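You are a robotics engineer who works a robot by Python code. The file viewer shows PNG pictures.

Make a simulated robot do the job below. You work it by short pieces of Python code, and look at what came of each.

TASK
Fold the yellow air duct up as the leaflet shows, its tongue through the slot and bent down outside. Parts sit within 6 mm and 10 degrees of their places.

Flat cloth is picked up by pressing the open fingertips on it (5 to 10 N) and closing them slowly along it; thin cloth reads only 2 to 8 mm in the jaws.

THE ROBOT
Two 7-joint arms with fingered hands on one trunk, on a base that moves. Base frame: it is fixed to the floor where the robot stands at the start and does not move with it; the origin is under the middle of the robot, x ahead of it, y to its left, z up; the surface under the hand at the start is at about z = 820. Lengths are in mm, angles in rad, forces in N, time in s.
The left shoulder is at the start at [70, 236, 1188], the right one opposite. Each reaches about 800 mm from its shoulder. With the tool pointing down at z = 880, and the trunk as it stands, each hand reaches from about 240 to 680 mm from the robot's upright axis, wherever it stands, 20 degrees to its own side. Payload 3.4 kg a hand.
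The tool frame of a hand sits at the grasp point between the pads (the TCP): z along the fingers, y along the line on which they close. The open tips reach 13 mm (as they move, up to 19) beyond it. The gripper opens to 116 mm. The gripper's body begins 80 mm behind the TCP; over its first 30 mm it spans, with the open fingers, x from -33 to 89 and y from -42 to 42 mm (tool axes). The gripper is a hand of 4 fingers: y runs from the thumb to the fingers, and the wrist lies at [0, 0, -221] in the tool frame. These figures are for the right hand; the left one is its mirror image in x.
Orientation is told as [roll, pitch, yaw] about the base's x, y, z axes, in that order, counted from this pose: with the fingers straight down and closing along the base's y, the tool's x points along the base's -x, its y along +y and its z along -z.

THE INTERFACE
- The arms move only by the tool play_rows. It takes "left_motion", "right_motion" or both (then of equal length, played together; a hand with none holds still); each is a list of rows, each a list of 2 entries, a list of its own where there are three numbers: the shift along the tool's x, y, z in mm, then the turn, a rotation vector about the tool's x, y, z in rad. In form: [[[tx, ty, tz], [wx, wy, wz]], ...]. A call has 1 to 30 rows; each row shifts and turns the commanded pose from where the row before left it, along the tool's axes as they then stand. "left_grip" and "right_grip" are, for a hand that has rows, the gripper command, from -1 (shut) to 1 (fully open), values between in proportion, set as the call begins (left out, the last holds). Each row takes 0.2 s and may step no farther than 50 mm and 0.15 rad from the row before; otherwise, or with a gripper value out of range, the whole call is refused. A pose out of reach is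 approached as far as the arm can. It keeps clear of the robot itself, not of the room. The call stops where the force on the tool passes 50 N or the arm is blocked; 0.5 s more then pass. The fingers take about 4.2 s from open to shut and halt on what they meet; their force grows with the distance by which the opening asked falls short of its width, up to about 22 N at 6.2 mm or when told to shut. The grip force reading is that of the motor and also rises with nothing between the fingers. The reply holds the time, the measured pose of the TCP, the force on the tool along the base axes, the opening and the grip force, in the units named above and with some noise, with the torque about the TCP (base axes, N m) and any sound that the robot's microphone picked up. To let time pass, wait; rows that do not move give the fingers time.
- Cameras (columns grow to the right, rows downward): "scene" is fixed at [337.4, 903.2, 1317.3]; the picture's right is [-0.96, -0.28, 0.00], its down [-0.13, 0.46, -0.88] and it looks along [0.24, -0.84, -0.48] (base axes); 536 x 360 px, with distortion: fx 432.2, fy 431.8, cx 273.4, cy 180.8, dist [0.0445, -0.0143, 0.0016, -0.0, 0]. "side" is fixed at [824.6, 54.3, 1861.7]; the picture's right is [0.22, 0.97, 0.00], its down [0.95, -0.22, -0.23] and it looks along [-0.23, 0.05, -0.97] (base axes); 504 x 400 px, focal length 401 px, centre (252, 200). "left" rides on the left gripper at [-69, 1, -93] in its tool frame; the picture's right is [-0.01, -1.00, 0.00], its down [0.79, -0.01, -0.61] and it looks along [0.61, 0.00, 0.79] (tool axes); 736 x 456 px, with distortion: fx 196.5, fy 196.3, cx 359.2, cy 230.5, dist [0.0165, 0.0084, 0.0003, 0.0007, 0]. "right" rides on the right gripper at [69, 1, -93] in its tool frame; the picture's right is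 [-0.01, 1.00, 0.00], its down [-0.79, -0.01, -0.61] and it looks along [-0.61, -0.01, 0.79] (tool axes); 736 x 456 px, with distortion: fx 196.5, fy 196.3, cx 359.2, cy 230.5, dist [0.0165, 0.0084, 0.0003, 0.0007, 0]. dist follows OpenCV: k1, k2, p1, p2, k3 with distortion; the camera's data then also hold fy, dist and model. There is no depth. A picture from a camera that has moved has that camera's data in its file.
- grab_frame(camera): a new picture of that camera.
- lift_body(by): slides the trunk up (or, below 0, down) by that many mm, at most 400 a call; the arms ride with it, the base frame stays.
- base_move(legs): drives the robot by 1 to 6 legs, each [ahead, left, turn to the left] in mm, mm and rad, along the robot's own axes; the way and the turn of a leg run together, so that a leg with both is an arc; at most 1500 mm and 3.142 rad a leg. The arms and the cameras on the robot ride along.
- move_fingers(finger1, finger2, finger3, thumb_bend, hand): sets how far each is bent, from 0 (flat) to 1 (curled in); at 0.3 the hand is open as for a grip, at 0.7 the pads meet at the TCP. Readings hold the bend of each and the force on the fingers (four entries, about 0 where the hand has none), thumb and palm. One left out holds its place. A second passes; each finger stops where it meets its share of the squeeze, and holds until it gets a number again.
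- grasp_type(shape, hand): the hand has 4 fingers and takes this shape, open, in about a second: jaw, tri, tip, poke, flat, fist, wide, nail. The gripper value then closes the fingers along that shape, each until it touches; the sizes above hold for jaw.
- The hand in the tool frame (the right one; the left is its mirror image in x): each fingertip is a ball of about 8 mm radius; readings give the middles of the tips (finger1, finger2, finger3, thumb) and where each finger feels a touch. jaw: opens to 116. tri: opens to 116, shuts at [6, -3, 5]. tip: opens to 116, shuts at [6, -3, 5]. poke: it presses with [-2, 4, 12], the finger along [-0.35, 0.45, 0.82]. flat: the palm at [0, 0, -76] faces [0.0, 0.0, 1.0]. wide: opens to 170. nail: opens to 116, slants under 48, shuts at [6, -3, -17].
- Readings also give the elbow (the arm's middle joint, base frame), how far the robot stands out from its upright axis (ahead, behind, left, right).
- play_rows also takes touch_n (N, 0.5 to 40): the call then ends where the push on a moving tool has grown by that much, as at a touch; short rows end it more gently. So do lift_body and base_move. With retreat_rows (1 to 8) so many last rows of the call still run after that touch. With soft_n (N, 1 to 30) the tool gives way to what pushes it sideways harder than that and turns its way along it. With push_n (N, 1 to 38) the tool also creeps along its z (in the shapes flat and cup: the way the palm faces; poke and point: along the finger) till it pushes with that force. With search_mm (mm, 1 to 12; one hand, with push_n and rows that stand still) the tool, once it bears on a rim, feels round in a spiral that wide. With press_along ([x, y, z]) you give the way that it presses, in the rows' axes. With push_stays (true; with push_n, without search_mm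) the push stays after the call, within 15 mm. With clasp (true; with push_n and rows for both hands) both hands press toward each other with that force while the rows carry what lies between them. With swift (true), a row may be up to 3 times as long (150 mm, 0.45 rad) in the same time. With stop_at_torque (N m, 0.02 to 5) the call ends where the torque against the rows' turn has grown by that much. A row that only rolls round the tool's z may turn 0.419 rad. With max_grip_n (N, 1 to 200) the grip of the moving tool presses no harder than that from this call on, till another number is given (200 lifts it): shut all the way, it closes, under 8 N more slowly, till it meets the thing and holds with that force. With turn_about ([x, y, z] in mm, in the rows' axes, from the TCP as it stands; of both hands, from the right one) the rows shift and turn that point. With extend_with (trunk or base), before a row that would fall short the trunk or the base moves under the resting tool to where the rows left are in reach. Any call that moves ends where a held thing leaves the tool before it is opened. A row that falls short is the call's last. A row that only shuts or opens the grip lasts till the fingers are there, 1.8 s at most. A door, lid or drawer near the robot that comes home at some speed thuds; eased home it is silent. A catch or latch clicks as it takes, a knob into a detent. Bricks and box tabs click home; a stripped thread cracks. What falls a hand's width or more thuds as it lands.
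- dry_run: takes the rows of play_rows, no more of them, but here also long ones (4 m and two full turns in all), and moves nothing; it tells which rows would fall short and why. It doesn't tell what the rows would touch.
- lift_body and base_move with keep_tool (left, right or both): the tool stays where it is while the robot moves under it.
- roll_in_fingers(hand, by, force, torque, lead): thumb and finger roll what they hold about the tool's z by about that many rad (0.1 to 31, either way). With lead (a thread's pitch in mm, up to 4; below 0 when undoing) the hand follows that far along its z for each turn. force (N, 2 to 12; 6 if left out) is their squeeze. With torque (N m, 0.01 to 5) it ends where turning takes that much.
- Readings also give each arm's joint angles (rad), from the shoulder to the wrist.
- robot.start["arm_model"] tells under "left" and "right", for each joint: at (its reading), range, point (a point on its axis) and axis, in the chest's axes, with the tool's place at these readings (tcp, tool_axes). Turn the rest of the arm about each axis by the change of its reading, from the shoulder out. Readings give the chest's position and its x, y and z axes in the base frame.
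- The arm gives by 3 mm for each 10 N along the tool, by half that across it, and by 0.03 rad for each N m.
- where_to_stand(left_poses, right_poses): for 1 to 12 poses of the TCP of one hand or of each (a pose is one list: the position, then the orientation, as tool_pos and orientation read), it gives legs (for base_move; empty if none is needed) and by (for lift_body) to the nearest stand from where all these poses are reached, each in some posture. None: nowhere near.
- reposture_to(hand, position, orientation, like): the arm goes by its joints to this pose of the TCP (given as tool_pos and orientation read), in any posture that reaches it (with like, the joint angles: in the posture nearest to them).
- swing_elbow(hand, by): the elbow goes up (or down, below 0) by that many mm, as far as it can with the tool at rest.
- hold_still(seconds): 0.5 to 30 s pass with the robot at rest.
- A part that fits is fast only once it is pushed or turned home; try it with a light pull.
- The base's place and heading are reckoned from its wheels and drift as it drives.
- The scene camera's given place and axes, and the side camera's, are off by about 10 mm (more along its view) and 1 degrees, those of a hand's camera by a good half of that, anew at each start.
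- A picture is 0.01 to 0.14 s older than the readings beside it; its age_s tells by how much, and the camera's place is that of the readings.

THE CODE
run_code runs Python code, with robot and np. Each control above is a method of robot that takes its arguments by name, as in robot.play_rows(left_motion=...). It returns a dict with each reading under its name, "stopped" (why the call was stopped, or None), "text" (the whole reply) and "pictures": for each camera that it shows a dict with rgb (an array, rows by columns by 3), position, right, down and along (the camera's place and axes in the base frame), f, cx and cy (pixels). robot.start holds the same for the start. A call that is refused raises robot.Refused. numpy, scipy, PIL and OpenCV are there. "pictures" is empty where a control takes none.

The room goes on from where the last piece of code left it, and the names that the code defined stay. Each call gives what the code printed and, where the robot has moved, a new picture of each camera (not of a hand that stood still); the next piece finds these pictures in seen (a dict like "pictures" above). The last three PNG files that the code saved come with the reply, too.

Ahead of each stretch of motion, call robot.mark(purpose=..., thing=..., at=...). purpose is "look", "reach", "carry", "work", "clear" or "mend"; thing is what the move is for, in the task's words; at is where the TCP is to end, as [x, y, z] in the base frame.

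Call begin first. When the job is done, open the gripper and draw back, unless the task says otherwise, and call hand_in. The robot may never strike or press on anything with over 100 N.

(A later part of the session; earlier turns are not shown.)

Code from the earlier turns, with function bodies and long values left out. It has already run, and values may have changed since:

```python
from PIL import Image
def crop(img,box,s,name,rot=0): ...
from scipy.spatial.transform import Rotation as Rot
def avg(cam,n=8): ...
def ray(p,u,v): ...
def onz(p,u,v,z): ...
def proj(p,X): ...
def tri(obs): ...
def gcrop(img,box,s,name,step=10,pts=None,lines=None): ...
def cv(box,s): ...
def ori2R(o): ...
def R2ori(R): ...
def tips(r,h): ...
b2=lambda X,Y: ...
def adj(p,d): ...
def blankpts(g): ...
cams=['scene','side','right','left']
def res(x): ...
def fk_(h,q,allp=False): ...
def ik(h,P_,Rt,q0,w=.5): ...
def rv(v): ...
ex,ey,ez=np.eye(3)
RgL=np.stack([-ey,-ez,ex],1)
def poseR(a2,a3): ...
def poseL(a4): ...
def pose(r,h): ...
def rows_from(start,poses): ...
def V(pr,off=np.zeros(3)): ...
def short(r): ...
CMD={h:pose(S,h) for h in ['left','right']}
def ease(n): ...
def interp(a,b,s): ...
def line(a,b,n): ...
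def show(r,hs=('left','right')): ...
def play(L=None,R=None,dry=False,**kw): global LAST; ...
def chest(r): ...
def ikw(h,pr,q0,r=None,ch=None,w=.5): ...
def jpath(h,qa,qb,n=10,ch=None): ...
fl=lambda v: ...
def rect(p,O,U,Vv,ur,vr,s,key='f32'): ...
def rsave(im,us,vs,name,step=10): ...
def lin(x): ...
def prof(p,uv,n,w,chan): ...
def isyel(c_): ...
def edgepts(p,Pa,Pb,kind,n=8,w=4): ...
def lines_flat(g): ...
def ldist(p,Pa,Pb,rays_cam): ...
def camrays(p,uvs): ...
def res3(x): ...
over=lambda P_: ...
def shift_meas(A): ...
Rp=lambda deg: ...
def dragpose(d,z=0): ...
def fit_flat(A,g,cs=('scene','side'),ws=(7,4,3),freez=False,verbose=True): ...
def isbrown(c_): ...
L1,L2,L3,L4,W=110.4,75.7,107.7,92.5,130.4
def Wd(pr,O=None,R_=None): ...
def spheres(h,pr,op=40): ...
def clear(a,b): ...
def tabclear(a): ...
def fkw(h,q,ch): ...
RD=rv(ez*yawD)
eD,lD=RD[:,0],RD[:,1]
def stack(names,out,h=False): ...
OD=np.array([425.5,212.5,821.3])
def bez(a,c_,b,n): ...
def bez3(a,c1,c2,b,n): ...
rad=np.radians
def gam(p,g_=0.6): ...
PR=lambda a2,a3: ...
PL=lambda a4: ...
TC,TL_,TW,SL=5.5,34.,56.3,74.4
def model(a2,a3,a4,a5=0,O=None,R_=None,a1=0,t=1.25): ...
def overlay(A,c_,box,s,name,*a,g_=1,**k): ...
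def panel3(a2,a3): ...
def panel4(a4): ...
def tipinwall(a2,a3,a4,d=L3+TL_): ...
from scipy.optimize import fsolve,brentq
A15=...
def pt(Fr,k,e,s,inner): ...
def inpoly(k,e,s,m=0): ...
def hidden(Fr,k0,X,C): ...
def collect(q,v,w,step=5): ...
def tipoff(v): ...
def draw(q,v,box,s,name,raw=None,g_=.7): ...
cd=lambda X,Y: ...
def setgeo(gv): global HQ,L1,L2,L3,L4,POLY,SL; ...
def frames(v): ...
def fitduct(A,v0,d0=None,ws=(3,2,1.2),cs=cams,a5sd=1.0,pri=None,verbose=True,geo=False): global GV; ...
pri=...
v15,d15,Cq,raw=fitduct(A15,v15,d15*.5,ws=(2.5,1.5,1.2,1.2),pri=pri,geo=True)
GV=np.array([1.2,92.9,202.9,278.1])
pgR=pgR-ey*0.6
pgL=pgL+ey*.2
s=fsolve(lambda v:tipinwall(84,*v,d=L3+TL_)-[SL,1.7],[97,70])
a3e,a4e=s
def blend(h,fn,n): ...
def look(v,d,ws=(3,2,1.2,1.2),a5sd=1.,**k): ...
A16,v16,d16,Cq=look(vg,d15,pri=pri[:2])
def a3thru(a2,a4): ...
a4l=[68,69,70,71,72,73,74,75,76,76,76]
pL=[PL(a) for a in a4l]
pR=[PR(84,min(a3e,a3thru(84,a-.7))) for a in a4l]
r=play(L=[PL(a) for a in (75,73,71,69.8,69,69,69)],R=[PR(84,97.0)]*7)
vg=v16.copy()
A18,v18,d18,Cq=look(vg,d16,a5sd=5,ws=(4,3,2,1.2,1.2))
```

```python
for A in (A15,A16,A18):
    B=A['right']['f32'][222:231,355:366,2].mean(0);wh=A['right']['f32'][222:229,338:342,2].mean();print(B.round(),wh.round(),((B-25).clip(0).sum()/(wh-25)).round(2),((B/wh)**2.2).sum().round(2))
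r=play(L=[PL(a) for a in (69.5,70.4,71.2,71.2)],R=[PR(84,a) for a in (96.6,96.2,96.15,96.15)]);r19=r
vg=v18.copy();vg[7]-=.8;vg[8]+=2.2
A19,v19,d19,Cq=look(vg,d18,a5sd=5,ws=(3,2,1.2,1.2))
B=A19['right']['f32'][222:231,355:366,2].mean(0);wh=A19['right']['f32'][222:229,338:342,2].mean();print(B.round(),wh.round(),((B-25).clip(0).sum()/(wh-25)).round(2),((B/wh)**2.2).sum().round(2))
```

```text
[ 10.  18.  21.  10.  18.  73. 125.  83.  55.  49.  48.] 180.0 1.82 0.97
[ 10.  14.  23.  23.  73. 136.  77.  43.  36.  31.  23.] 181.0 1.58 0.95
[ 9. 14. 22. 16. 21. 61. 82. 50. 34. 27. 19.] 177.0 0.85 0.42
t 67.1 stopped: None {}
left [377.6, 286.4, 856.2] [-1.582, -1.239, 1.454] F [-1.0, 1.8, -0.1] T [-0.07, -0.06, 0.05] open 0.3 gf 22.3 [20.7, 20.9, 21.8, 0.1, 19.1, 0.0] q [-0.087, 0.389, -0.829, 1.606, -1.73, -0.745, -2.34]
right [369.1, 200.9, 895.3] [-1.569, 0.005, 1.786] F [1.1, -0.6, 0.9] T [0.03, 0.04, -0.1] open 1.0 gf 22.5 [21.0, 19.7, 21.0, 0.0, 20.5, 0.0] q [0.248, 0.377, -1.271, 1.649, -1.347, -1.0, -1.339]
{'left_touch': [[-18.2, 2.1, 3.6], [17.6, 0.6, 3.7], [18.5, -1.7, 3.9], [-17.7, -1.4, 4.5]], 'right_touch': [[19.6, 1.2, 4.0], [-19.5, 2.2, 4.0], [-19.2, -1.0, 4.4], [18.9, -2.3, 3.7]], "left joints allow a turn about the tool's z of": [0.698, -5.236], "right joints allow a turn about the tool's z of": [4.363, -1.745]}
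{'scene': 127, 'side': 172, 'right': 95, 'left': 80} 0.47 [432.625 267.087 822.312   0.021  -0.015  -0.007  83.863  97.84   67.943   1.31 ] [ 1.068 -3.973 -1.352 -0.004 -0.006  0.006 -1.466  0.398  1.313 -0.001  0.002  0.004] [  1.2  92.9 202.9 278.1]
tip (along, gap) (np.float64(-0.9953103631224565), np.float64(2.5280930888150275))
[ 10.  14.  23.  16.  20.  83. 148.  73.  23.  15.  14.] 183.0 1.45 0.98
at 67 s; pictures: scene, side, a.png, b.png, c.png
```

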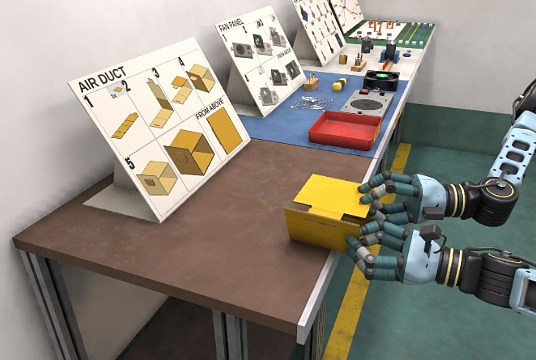

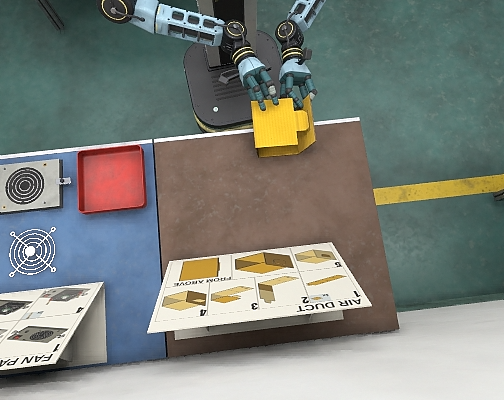

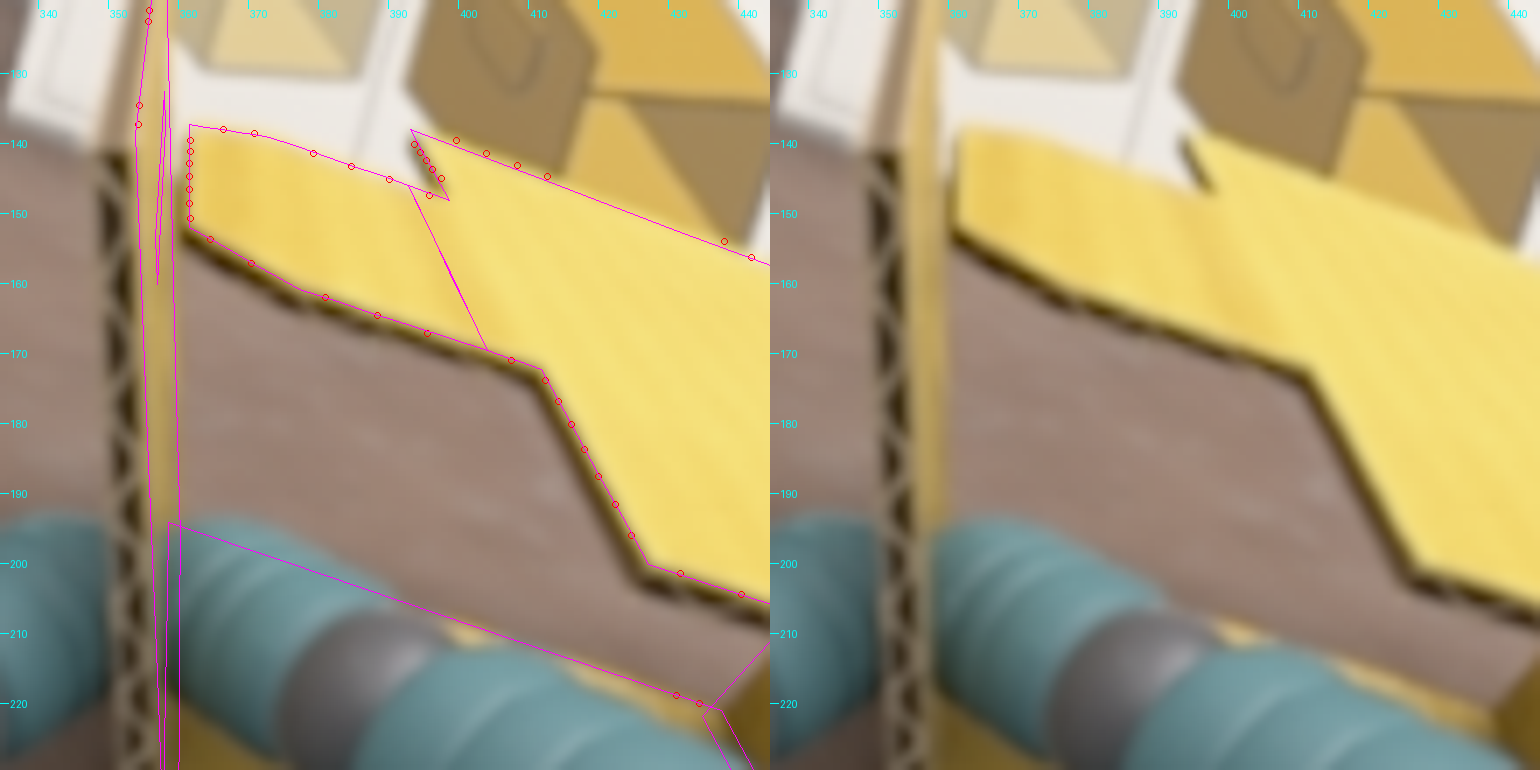

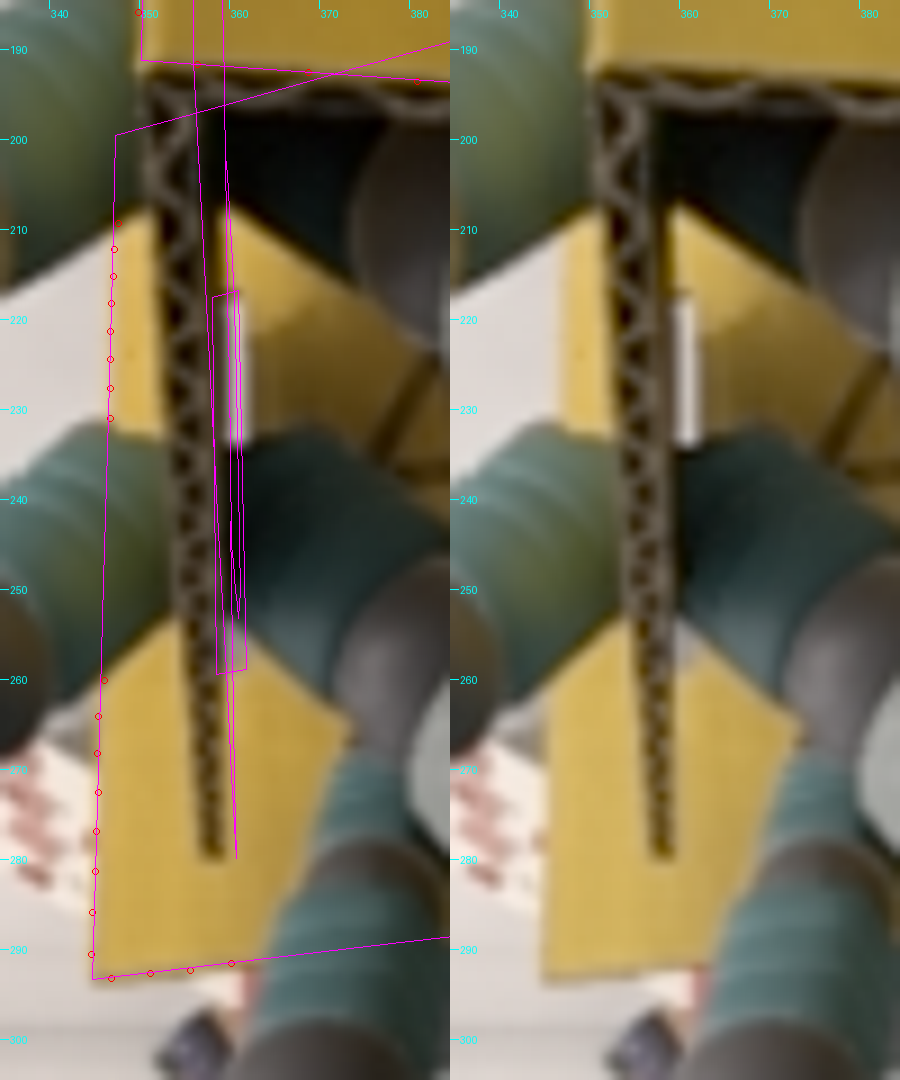

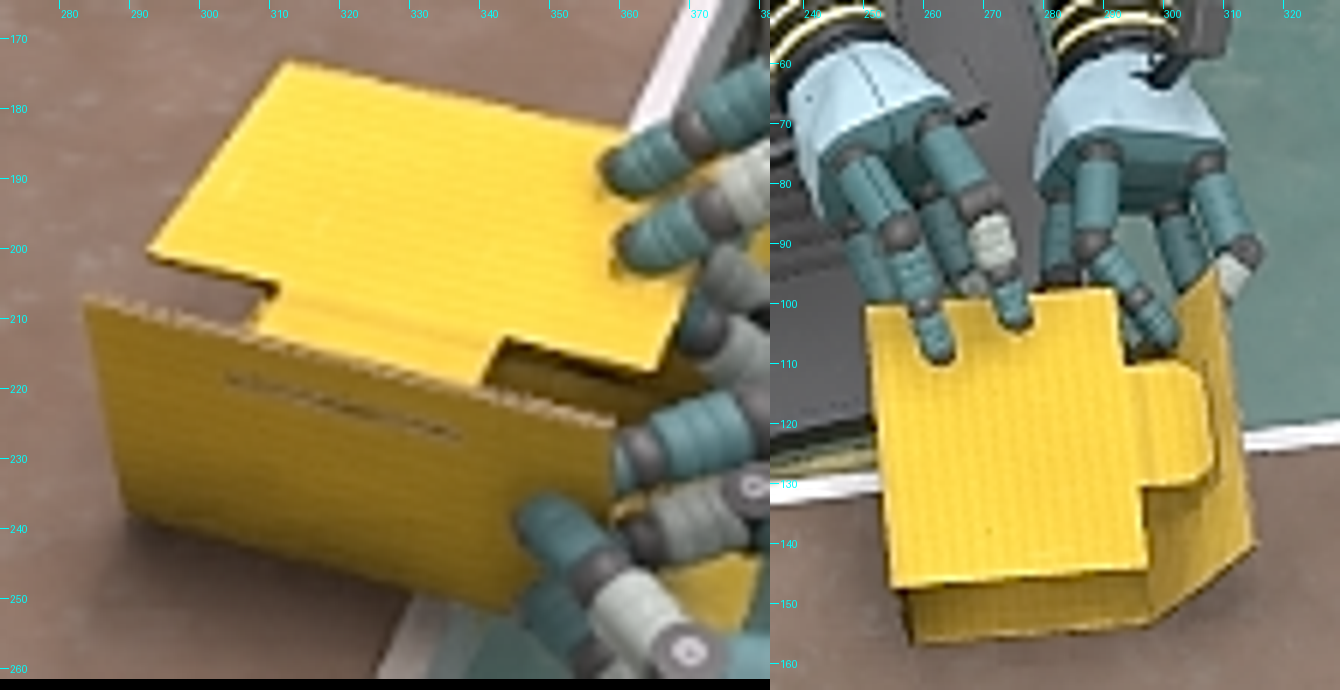

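```python
robot.mark(purpose='work',thing='yellow air duct, panel 4 and tongue',at=fl(PL(90)[0]))
a4l=[71.8,72.6,73.4,74.2,75,76,77,78,78,78]
r=play(L=[PL(a) for a in a4l],R=[PR(84,96.0-0.15*max(0,a-72.8)) for a in a4l]);r20=r
vg=v19.copy();vg[7]-=.9;vg[8]+=6.3
A20,v20,d20,Cq=look(vg,d19,a5sd=5,ws=(4,3,2,1.2,1.2))
```

```text
t 69.2 stopped: None {}
left [377.4, 281.8, 855.3] [-1.569, -1.357, 1.449] F [-1.9, 0.9, 1.5] T [-0.1, -0.08, 0.02] open 0.2 gf 21.8 [20.3, 20.3, 22.5, 0.0, 18.0, 0.0] q [-0.093, 0.37, -0.822, 1.606, -1.73, -0.74, -2.475]
right [371.0, 200.9, 895.8] [-1.574, -0.011, 1.791] F [2.0, 0.4, -0.8] T [-0.04, -0.02, -0.14] open 1.0 gf 21.5 [21.1, 20.6, 20.8, 0.0, 20.6, 0.0] q [0.248, 0.377, -1.269, 1.648, -1.353, -1.0, -1.316]
{'left_mean force': [-1.76, 0.96, 1.0], 'left_touch': [[-18.7, 2.0, 2.9], [18.0, 0.7, 4.3], [18.8, -2.4, 3.6], [-17.2, -1.1, 3.6]], 'right_mean force': [1.59, -0.89, -0.16], 'right_touch': [[18.7, 0.9, 4.0], [-19.0, 1.8, 4.3], [-18.5, -0.7, 3.6], [19.1, -2.7, 4.0]], "left joints allow a turn about the tool's z of": [0.524, -5.411], "right joints allow a turn about the tool's z of": [4.363, -1.745]}
{'scene': 130, 'side': 161, 'right': 94, 'left': 80} 0.49 [432.951 266.247 821.587   0.013  -0.009  -0.011  83.864  96.652  75.422   3.577] [ 2.117 -4.045 -1.778 -0.008 -0.006  0.008 -0.26   1.09   2.187  0.     0.001  0.004] [  1.2  92.9 202.9 278.1]
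tip (along, gap) (np.float64(0.6382369240050423), np.float64(-6.666660055688562))
at 69 s; pictures: scene, left, side, a.png, b.png, c.png
```

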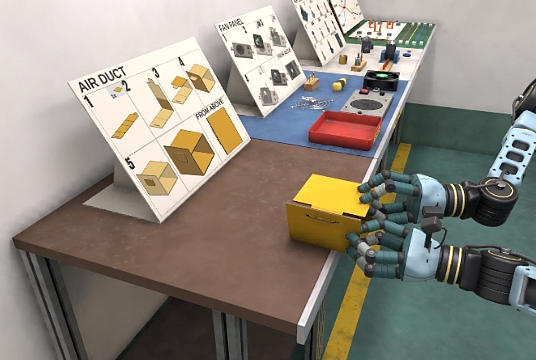

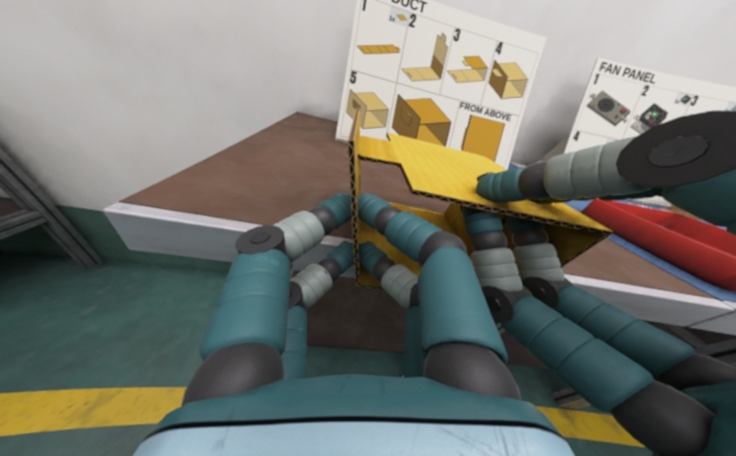

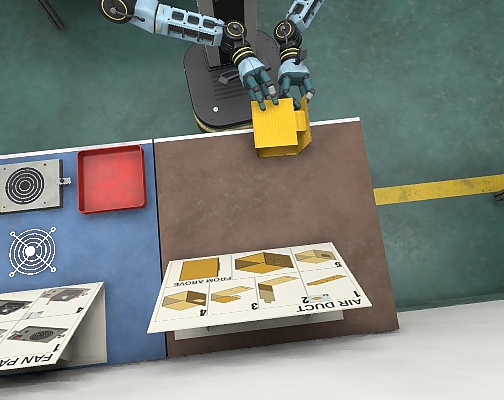

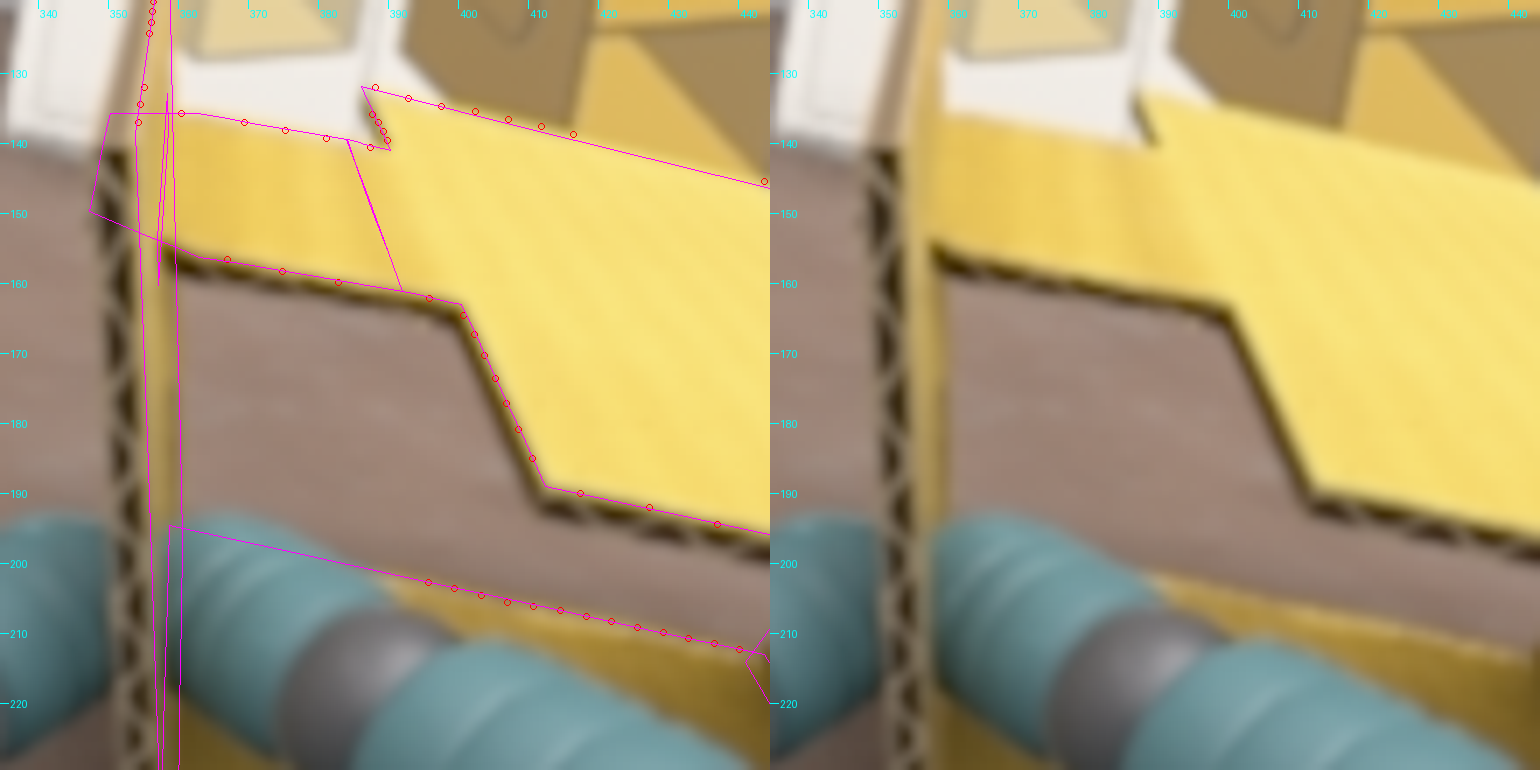

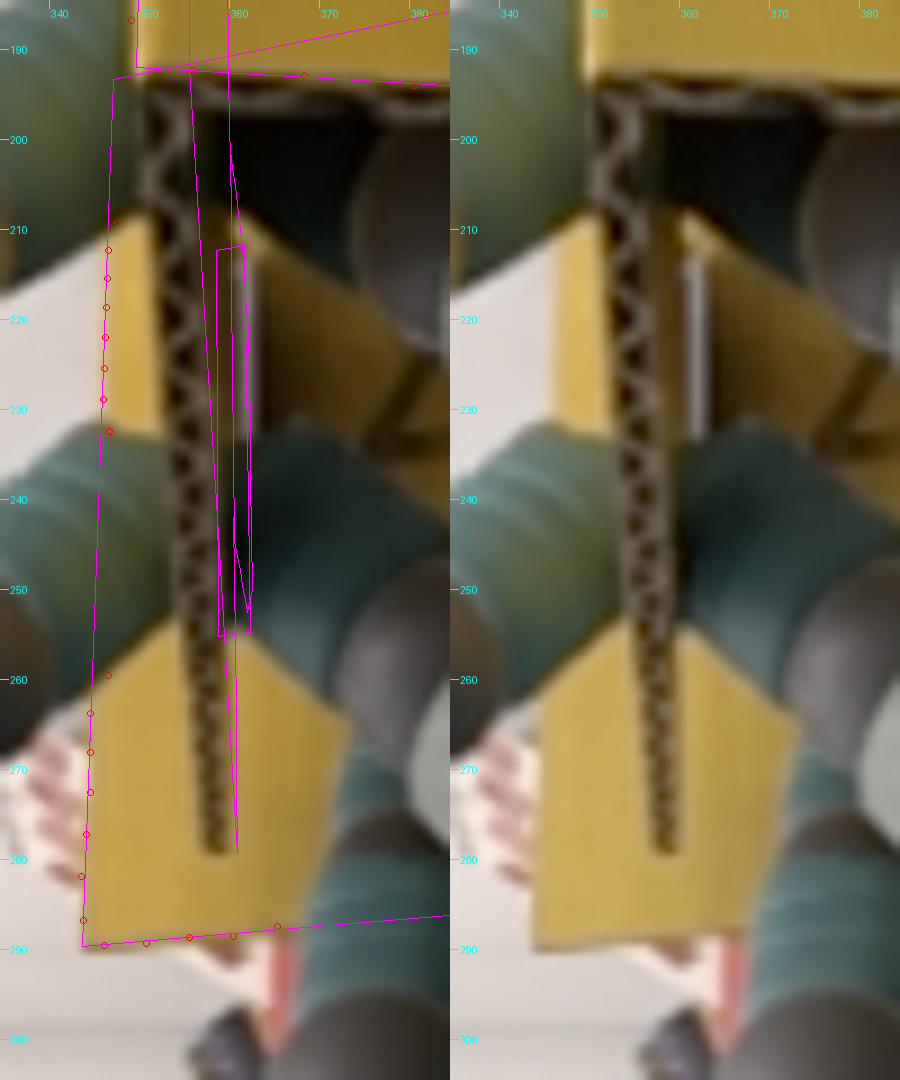

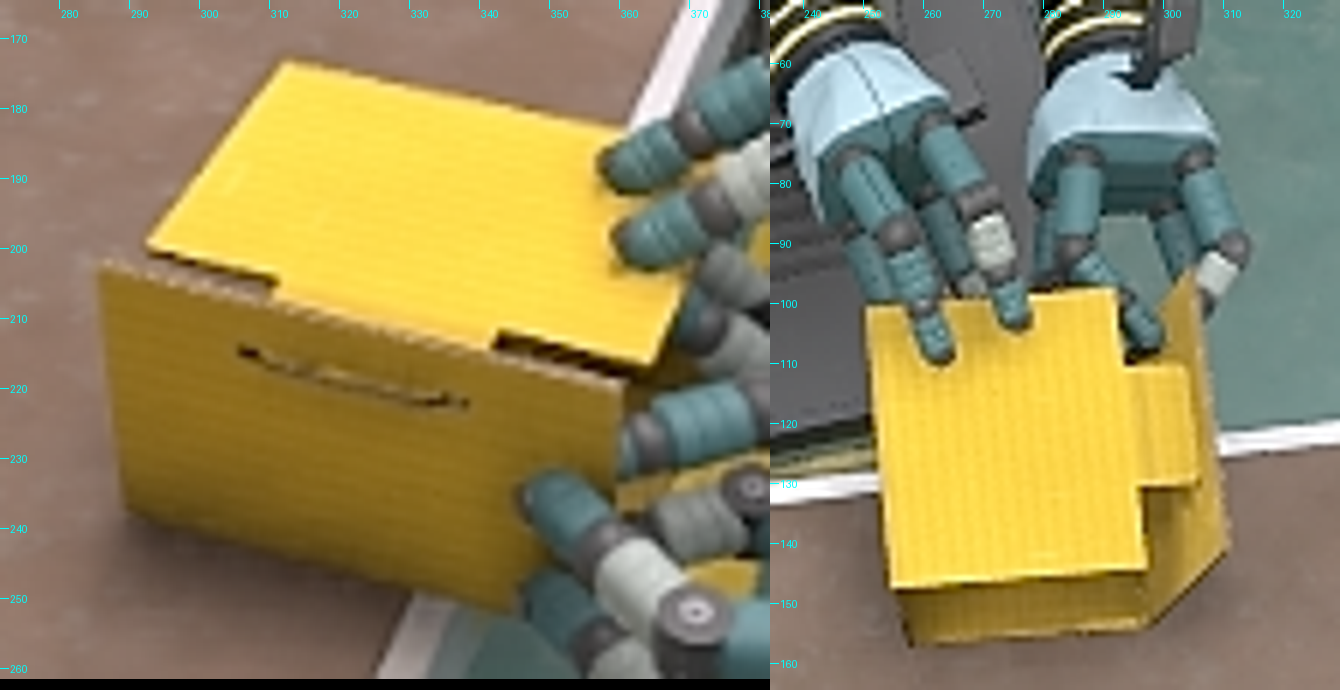

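```python
print(a3thru(84,75.5))
seq=[(84.5,78),(85.7,78.3),(87,79),(87.5,80.5),(87.5,83),(87.5,85.5),(87.5,88),(87.5,90.5),(87.5,92.5),(87.5,94),(87.5,94.5),(87.5,94.5),(87.5,94.5)]
r=play(L=[PL(a4) for a2,a4 in seq],R=[PR(a2,a3thru(a2,a4-2.5)-(1.4 if i==0 else 1.0)) for i,(a2,a4) in enumerate(seq)]);r21=r
print([l for l in r['text'].split('\n') if 'sound' in l or 'click' in l])
vg=v20.copy();vg[6:10]=[87.5,92.8,92,2]
A21,v21,d21,Cq=look(vg,d20,a5sd=5,ws=(4,3,2,1.2,1.2))
gcrop(gam(A21['left'],.6),(300,90,700,400),3.5,'a.png',20);gcrop(gam(A21['right'],.5),(320,180,470,360),6,'b.png',20);Image.open('c.png').save('c.png')
```

```text
96.99431102248369
t 71.9 stopped: None {'heard': 'click'}
left [374.6, 273.5, 857.4] [1.589, -1.496, -1.715] F [-0.3, 0.8, 0.6] T [-0.22, -0.06, 0.02] open 0.2 gf 21.6 [21.3, 19.2, 22.5, 0.0, 17.2, 0.0] q [-0.103, 0.339, -0.815, 1.599, -1.751, -0.731, -2.775]
right [371.3, 206.2, 896.7] [-1.574, -0.014, 1.789] F [0.0, -1.7, 2.4] T [0.08, 0.0, -0.11] open 1.0 gf 22.1 [20.8, 19.5, 22.4, 0.0, 20.5, 0.0] q [0.271, 0.367, -1.292, 1.635, -1.335, -1.014, -1.318]
{'left_mean force': [-1.1, 0.97, 0.05], 'left_touch': [[-19.5, 2.1, 3.4], [18.1, 0.9, 3.4], [19.3, -1.9, 3.9], [-17.8, -0.7, 4.3]], 'right_mean force': [0.79, -0.95, 2.26], 'right_touch': [[19.0, 1.0, 4.0], [-18.2, 1.1, 4.0], [-19.1, -2.1, 3.7], [19.1, -2.2, 4.7]], "left joints allow a turn about the tool's z of": [0.175, -5.76], "right joints allow a turn about the tool's z of": [4.363, -1.745], 'heard': 'click'}
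['heard: click']
{'scene': 111, 'side': 123, 'right': 90, 'left': 95} 0.53 [432.522 266.327 821.626   0.016  -0.007  -0.006  87.918  92.474  91.571  -0.644] [-0.024 -4.593 -2.007 -0.007 -0.004  0.009  0.636  1.278  2.236  0.001 -0.001  0.002] [  1.2  92.9 202.9 278.1]
tip (along, gap) (np.float64(-1.193094306593494), np.float64(-32.89528647505018))
at 72 s; pictures: scene, right, left, side, a.png, b.png, c.png
```

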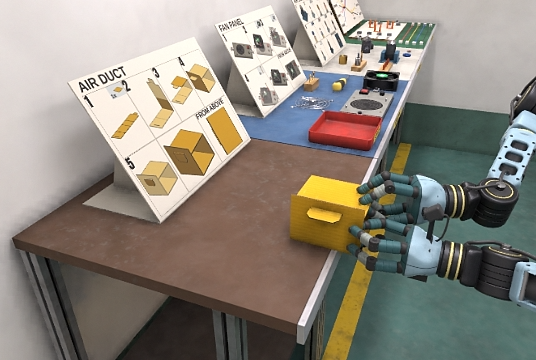

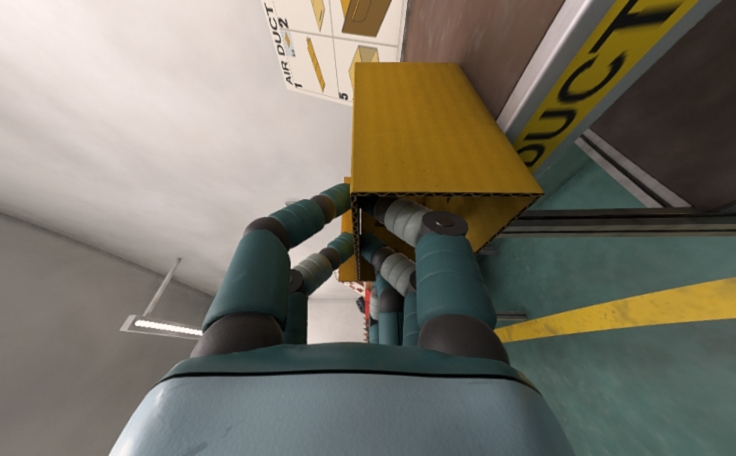

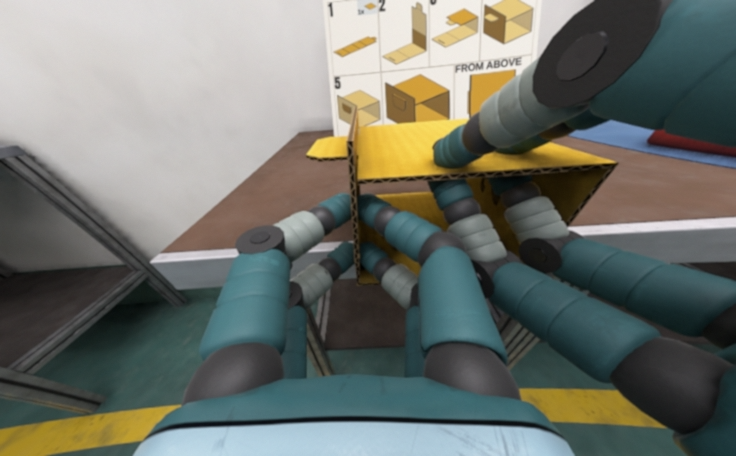

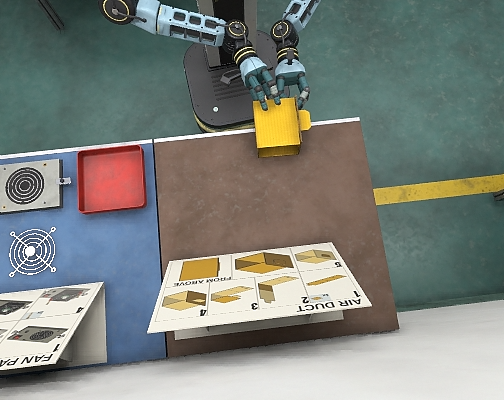

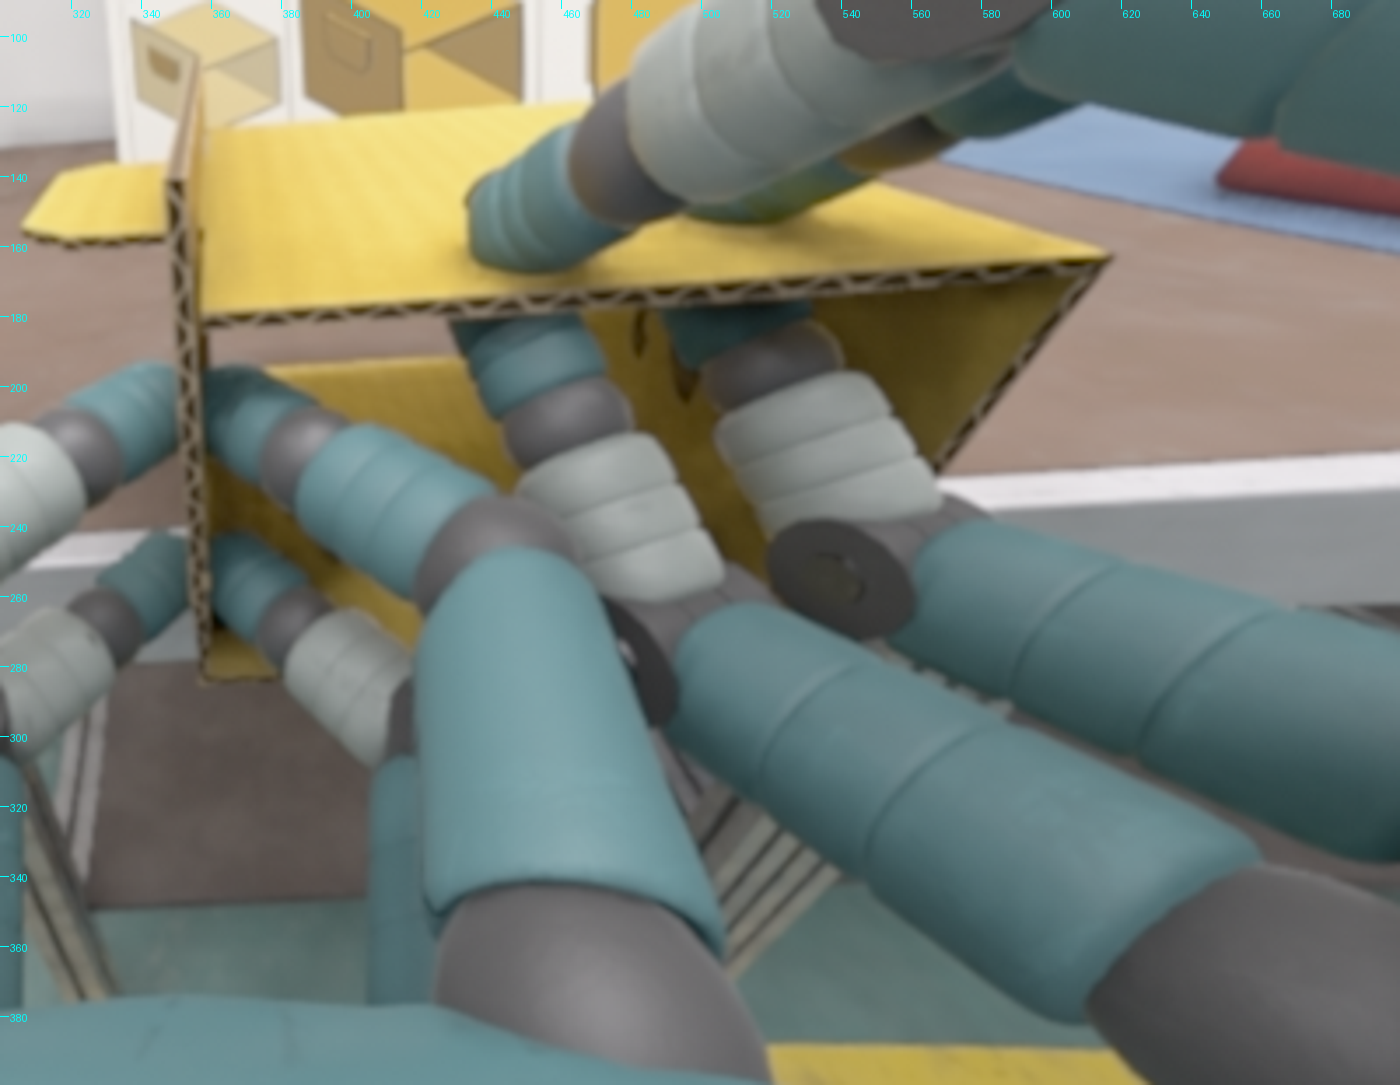

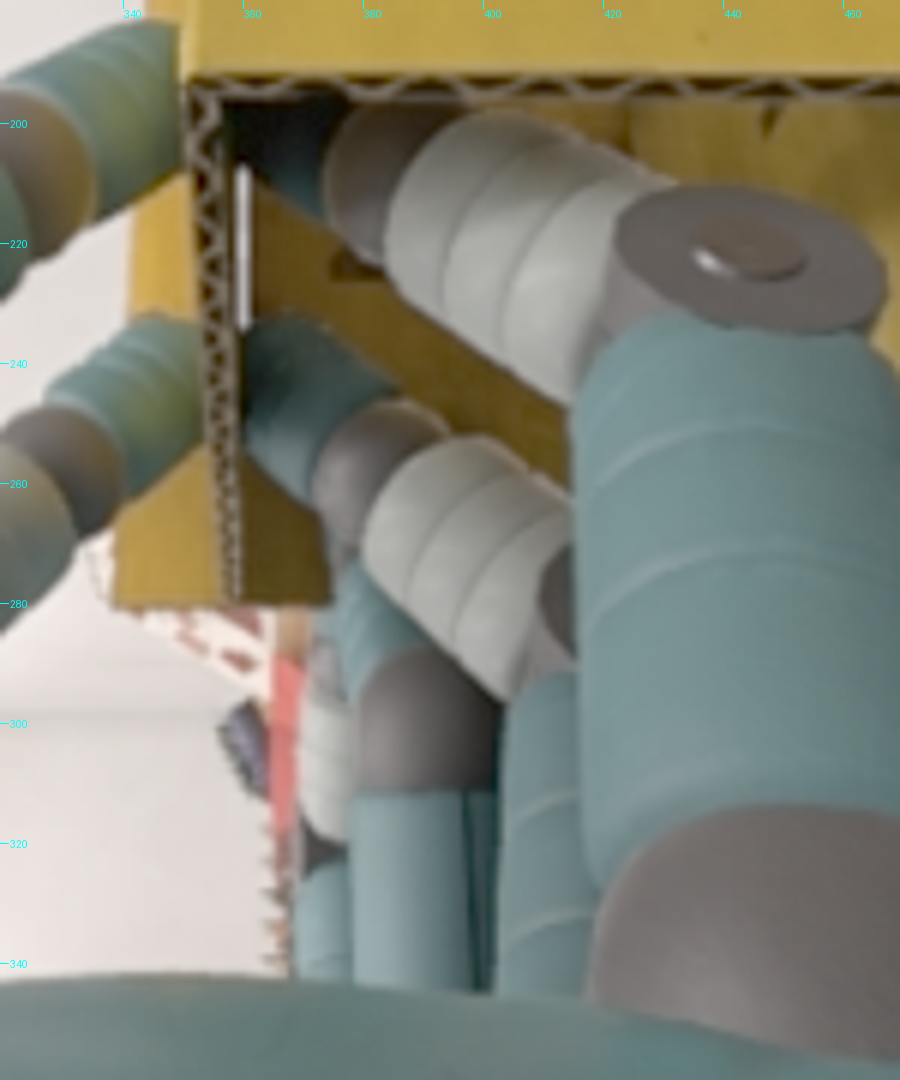

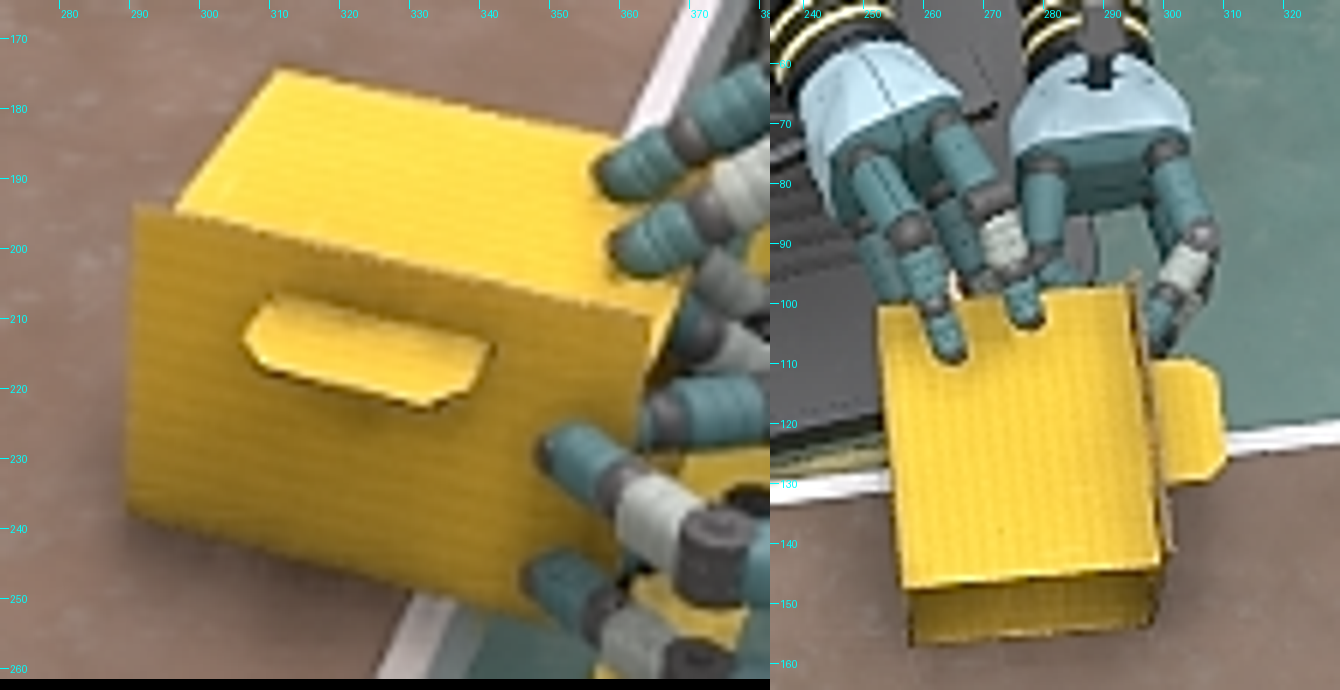

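```python
p0,R_=CMD['left']
pL=[(p0+lD*a+eD*b,R_) for a,b in [(0,0),(.7,0),(2,0),(3.5,-2),(3.5,-8),(3.5,-16),(5,-23),(7,-27)]]
robot.mark(purpose='clear',thing='yellow air duct, panel 4',at=fl(pL[-1][0]))
r=play(L=pL,left_grip=-1+2*13/170);r22=r;show(r,['right'])
A22={c:avg(c,10) for c in cams}
v22,d22,Cq,raw=fitduct(A22,v21,d21,a5sd=5,ws=(4,3,2,1.2));print(tipoff(v22))
draw(Cq['left'],v22,(290,80,600,290),4,'a.png')
```

```text
t 74.6 stopped: None {}
left [350.0, 283.0, 855.6] [1.551, -1.491, -1.679] F [0.0, 0.0, -0.3] T [0.01, 0.02, 0.0] open 15.1 gf 0.1 [0.0, 0.1, 0.0, 0.0, 0.1, 0.1] q [-0.168, 0.393, -0.822, 1.663, -1.77, -0.761, -2.765]
{'right_touch': [[18.1, 0.9, 4.5], [-19.4, 1.6, 4.2], [-19.1, -1.0, 4.4], [18.6, -2.1, 3.6]], "left joints allow a turn about the tool's z of": [0.873, -5.76]}
t 74.6 stopped: None {}
right [371.3, 206.4, 896.3] [-1.574, -0.012, 1.792] F [-0.7, -0.5, 1.3] T [0.0, 0.01, -0.04] open 0.8 gf 22.0 [19.3, 20.5, 22.1, 0.1, 19.3, 0.0] q [0.271, 0.367, -1.293, 1.634, -1.337, -1.012, -1.316]
{'right_touch': [[18.1, 0.9, 4.5], [-19.4, 1.6, 4.2], [-19.1, -1.0, 4.4], [18.6, -2.1, 3.6]], "left joints allow a turn about the tool's z of": [0.873, -5.76]}
{'scene': 121, 'side': 137, 'right': 93, 'left': 84} 0.51 [432.306 266.224 821.197   0.011  -0.017   0.006  88.169  91.903  91.04    0.657] [ 1.816 -4.55  -1.898 -0.007 -0.003  0.004  0.064  0.482  1.514 -0.001  0.003  0.008] [  1.2  92.9 202.9 278.1]
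(np.float64(-0.7488041238676288), np.float64(-32.544392245963905))
at 75 s; pictures: scene, left, side, a.png
```

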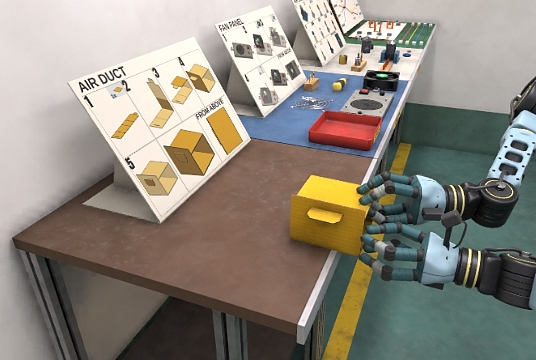

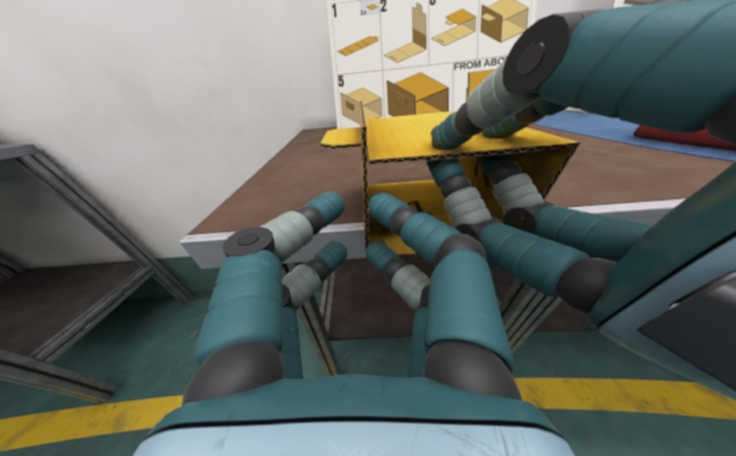

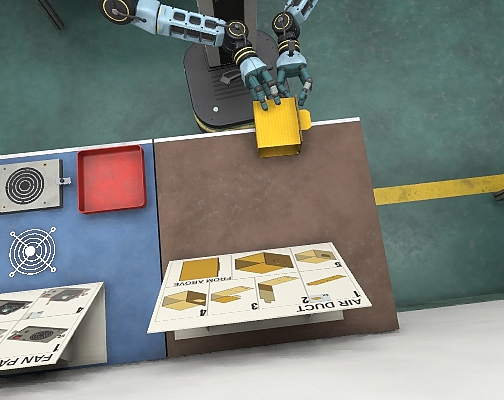

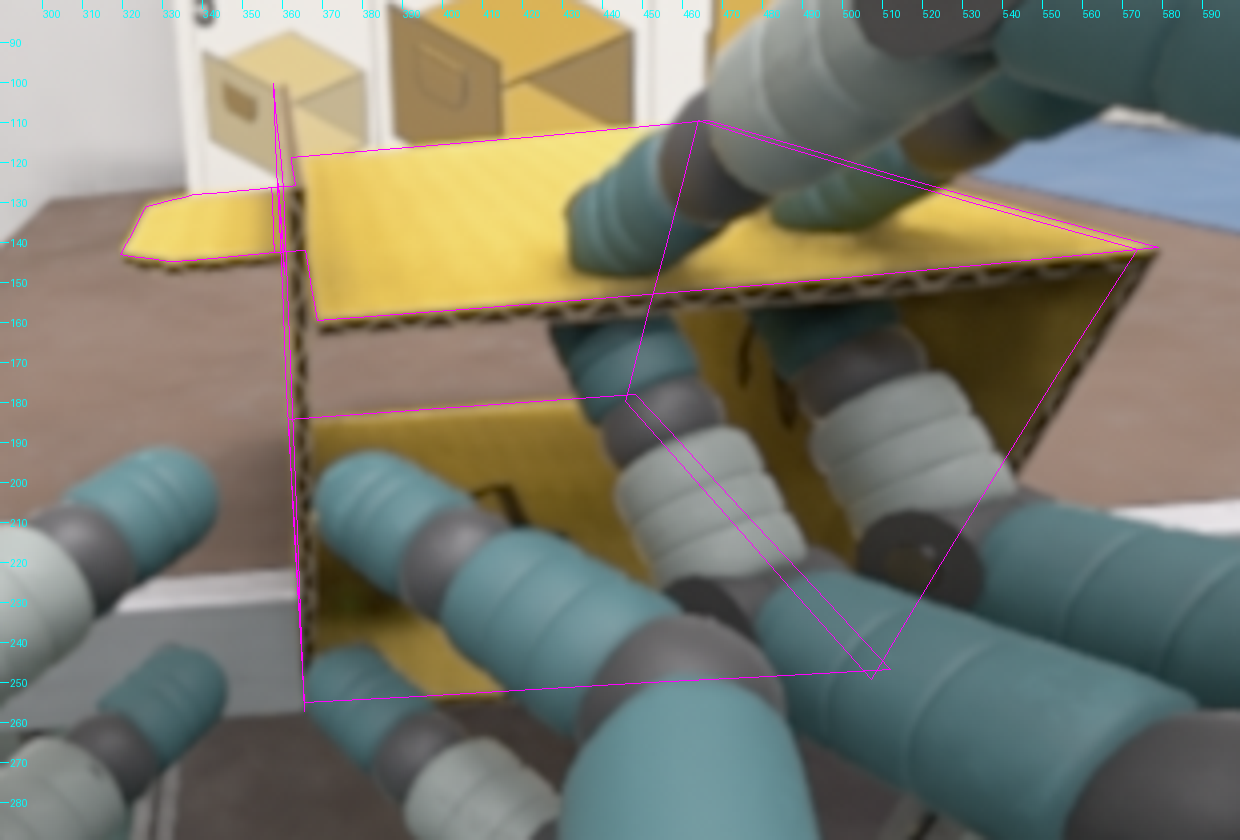

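```python
Fr=frames(v22);c5=pt(Fr,5,-7,0,.5);print((c5-OD)@RD)
Rt=RD@rv(-ez*rad(18))@rv(ex*rad(84))@RgL
tp3=np.array([19,-66,5.])
def tpose(phi,rho=19):
    f=rad(phi);t_=c5+lD*(rho*np.cos(f)+9.3*np.sin(f))+ez*(-rho*np.sin(f)+9.3*np.cos(f))
    return t_-Rt@tp3,Rt
st=tpose(0);st=(st[0]+ez*6+lD*1,Rt)
a_=CMD['left']
pL=bez3(a_,a_[0]+lD*85-eD*5,st[0]-eD*70+ez*8+lD*4,st,16)
for i,p in enumerate(pL):
    op=min(116,15+27*.2*(i+2.5));s_=spheres('left',p,op);X=(s_[0]-OD)@RD;m=X[:,0]+s_[1]>-66
    print(i,((p[0]-OD)@RD).round(),round(clear(s_,spheres('right',CMD['right'],0))),(X[m,1]-s_[1][m]).min().round() if m.any() else None)
if play(L=pL+[tpose(a) for a in (0,45,100)]+[(tpose(100)[0]+lD*60-eD*70,Rt)],dry=True):
    robot.mark(purpose='reach',thing='tongue of the air duct',at=fl(st[0]))
    r=play(L=pL,left_grip=-1+2*116/170);r23=r;print((tips(r,'left')-OD)@RD)
```

```text
[-8.369 54.683 75.951]
0 [-85.  63.  35.] 15 None
1 [-85.  70.  36.] 21 None
2 [-85.  80.  37.] 31 98.0
3 [-84.  92.  40.] 41 113.0
4 [-83. 105.  45.] 51 129.0
5 [-80. 117.  52.] 59 72.0
6 [-74. 127.  62.] 66 79.0
7 [-66. 134.  72.] 70 83.0
8 [-57. 138.  82.] 70 85.0
9 [-45. 141.  91.] 71 84.0
10 [-33. 142.  98.] 71 82.0
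11 [-20. 142. 102.] 70 80.0
12 [ -9. 141. 104.] 70 77.0
13 [ -0. 141. 104.] 70 73.0
14 [  6. 141. 103.] 69 71.0
15 [  8. 141. 103.] 68 68.0
['every row is in reach']
t 78.2 stopped: None {}
left [450.4, 351.1, 923.9] [-1.59, -1.464, 1.15] F [0.6, -0.5, 0.6] T [-0.01, -0.02, 0.01] open 114.3 gf 0.0 [0.0, 0.1, 0.1, 0.0, 0.0, 0.0] q [0.154, 0.773, -0.789, 1.707, -1.789, -0.368, -2.115]
{'right_touch': [[18.0, 1.6, 3.6], [-18.8, 2.2, 3.4], [-18.2, -1.0, 4.6], [19.2, -1.5, 4.3]], "left joints allow a turn about the tool's z of": [1.571, -5.061]}
[[ 32.044 203.396 114.091]
 [ 31.727 199.873  75.339]
 [ -8.847  74.782  90.742]
 [ -9.271  78.606 128.178]]
at 78 s; pictures: scene, left, side
```

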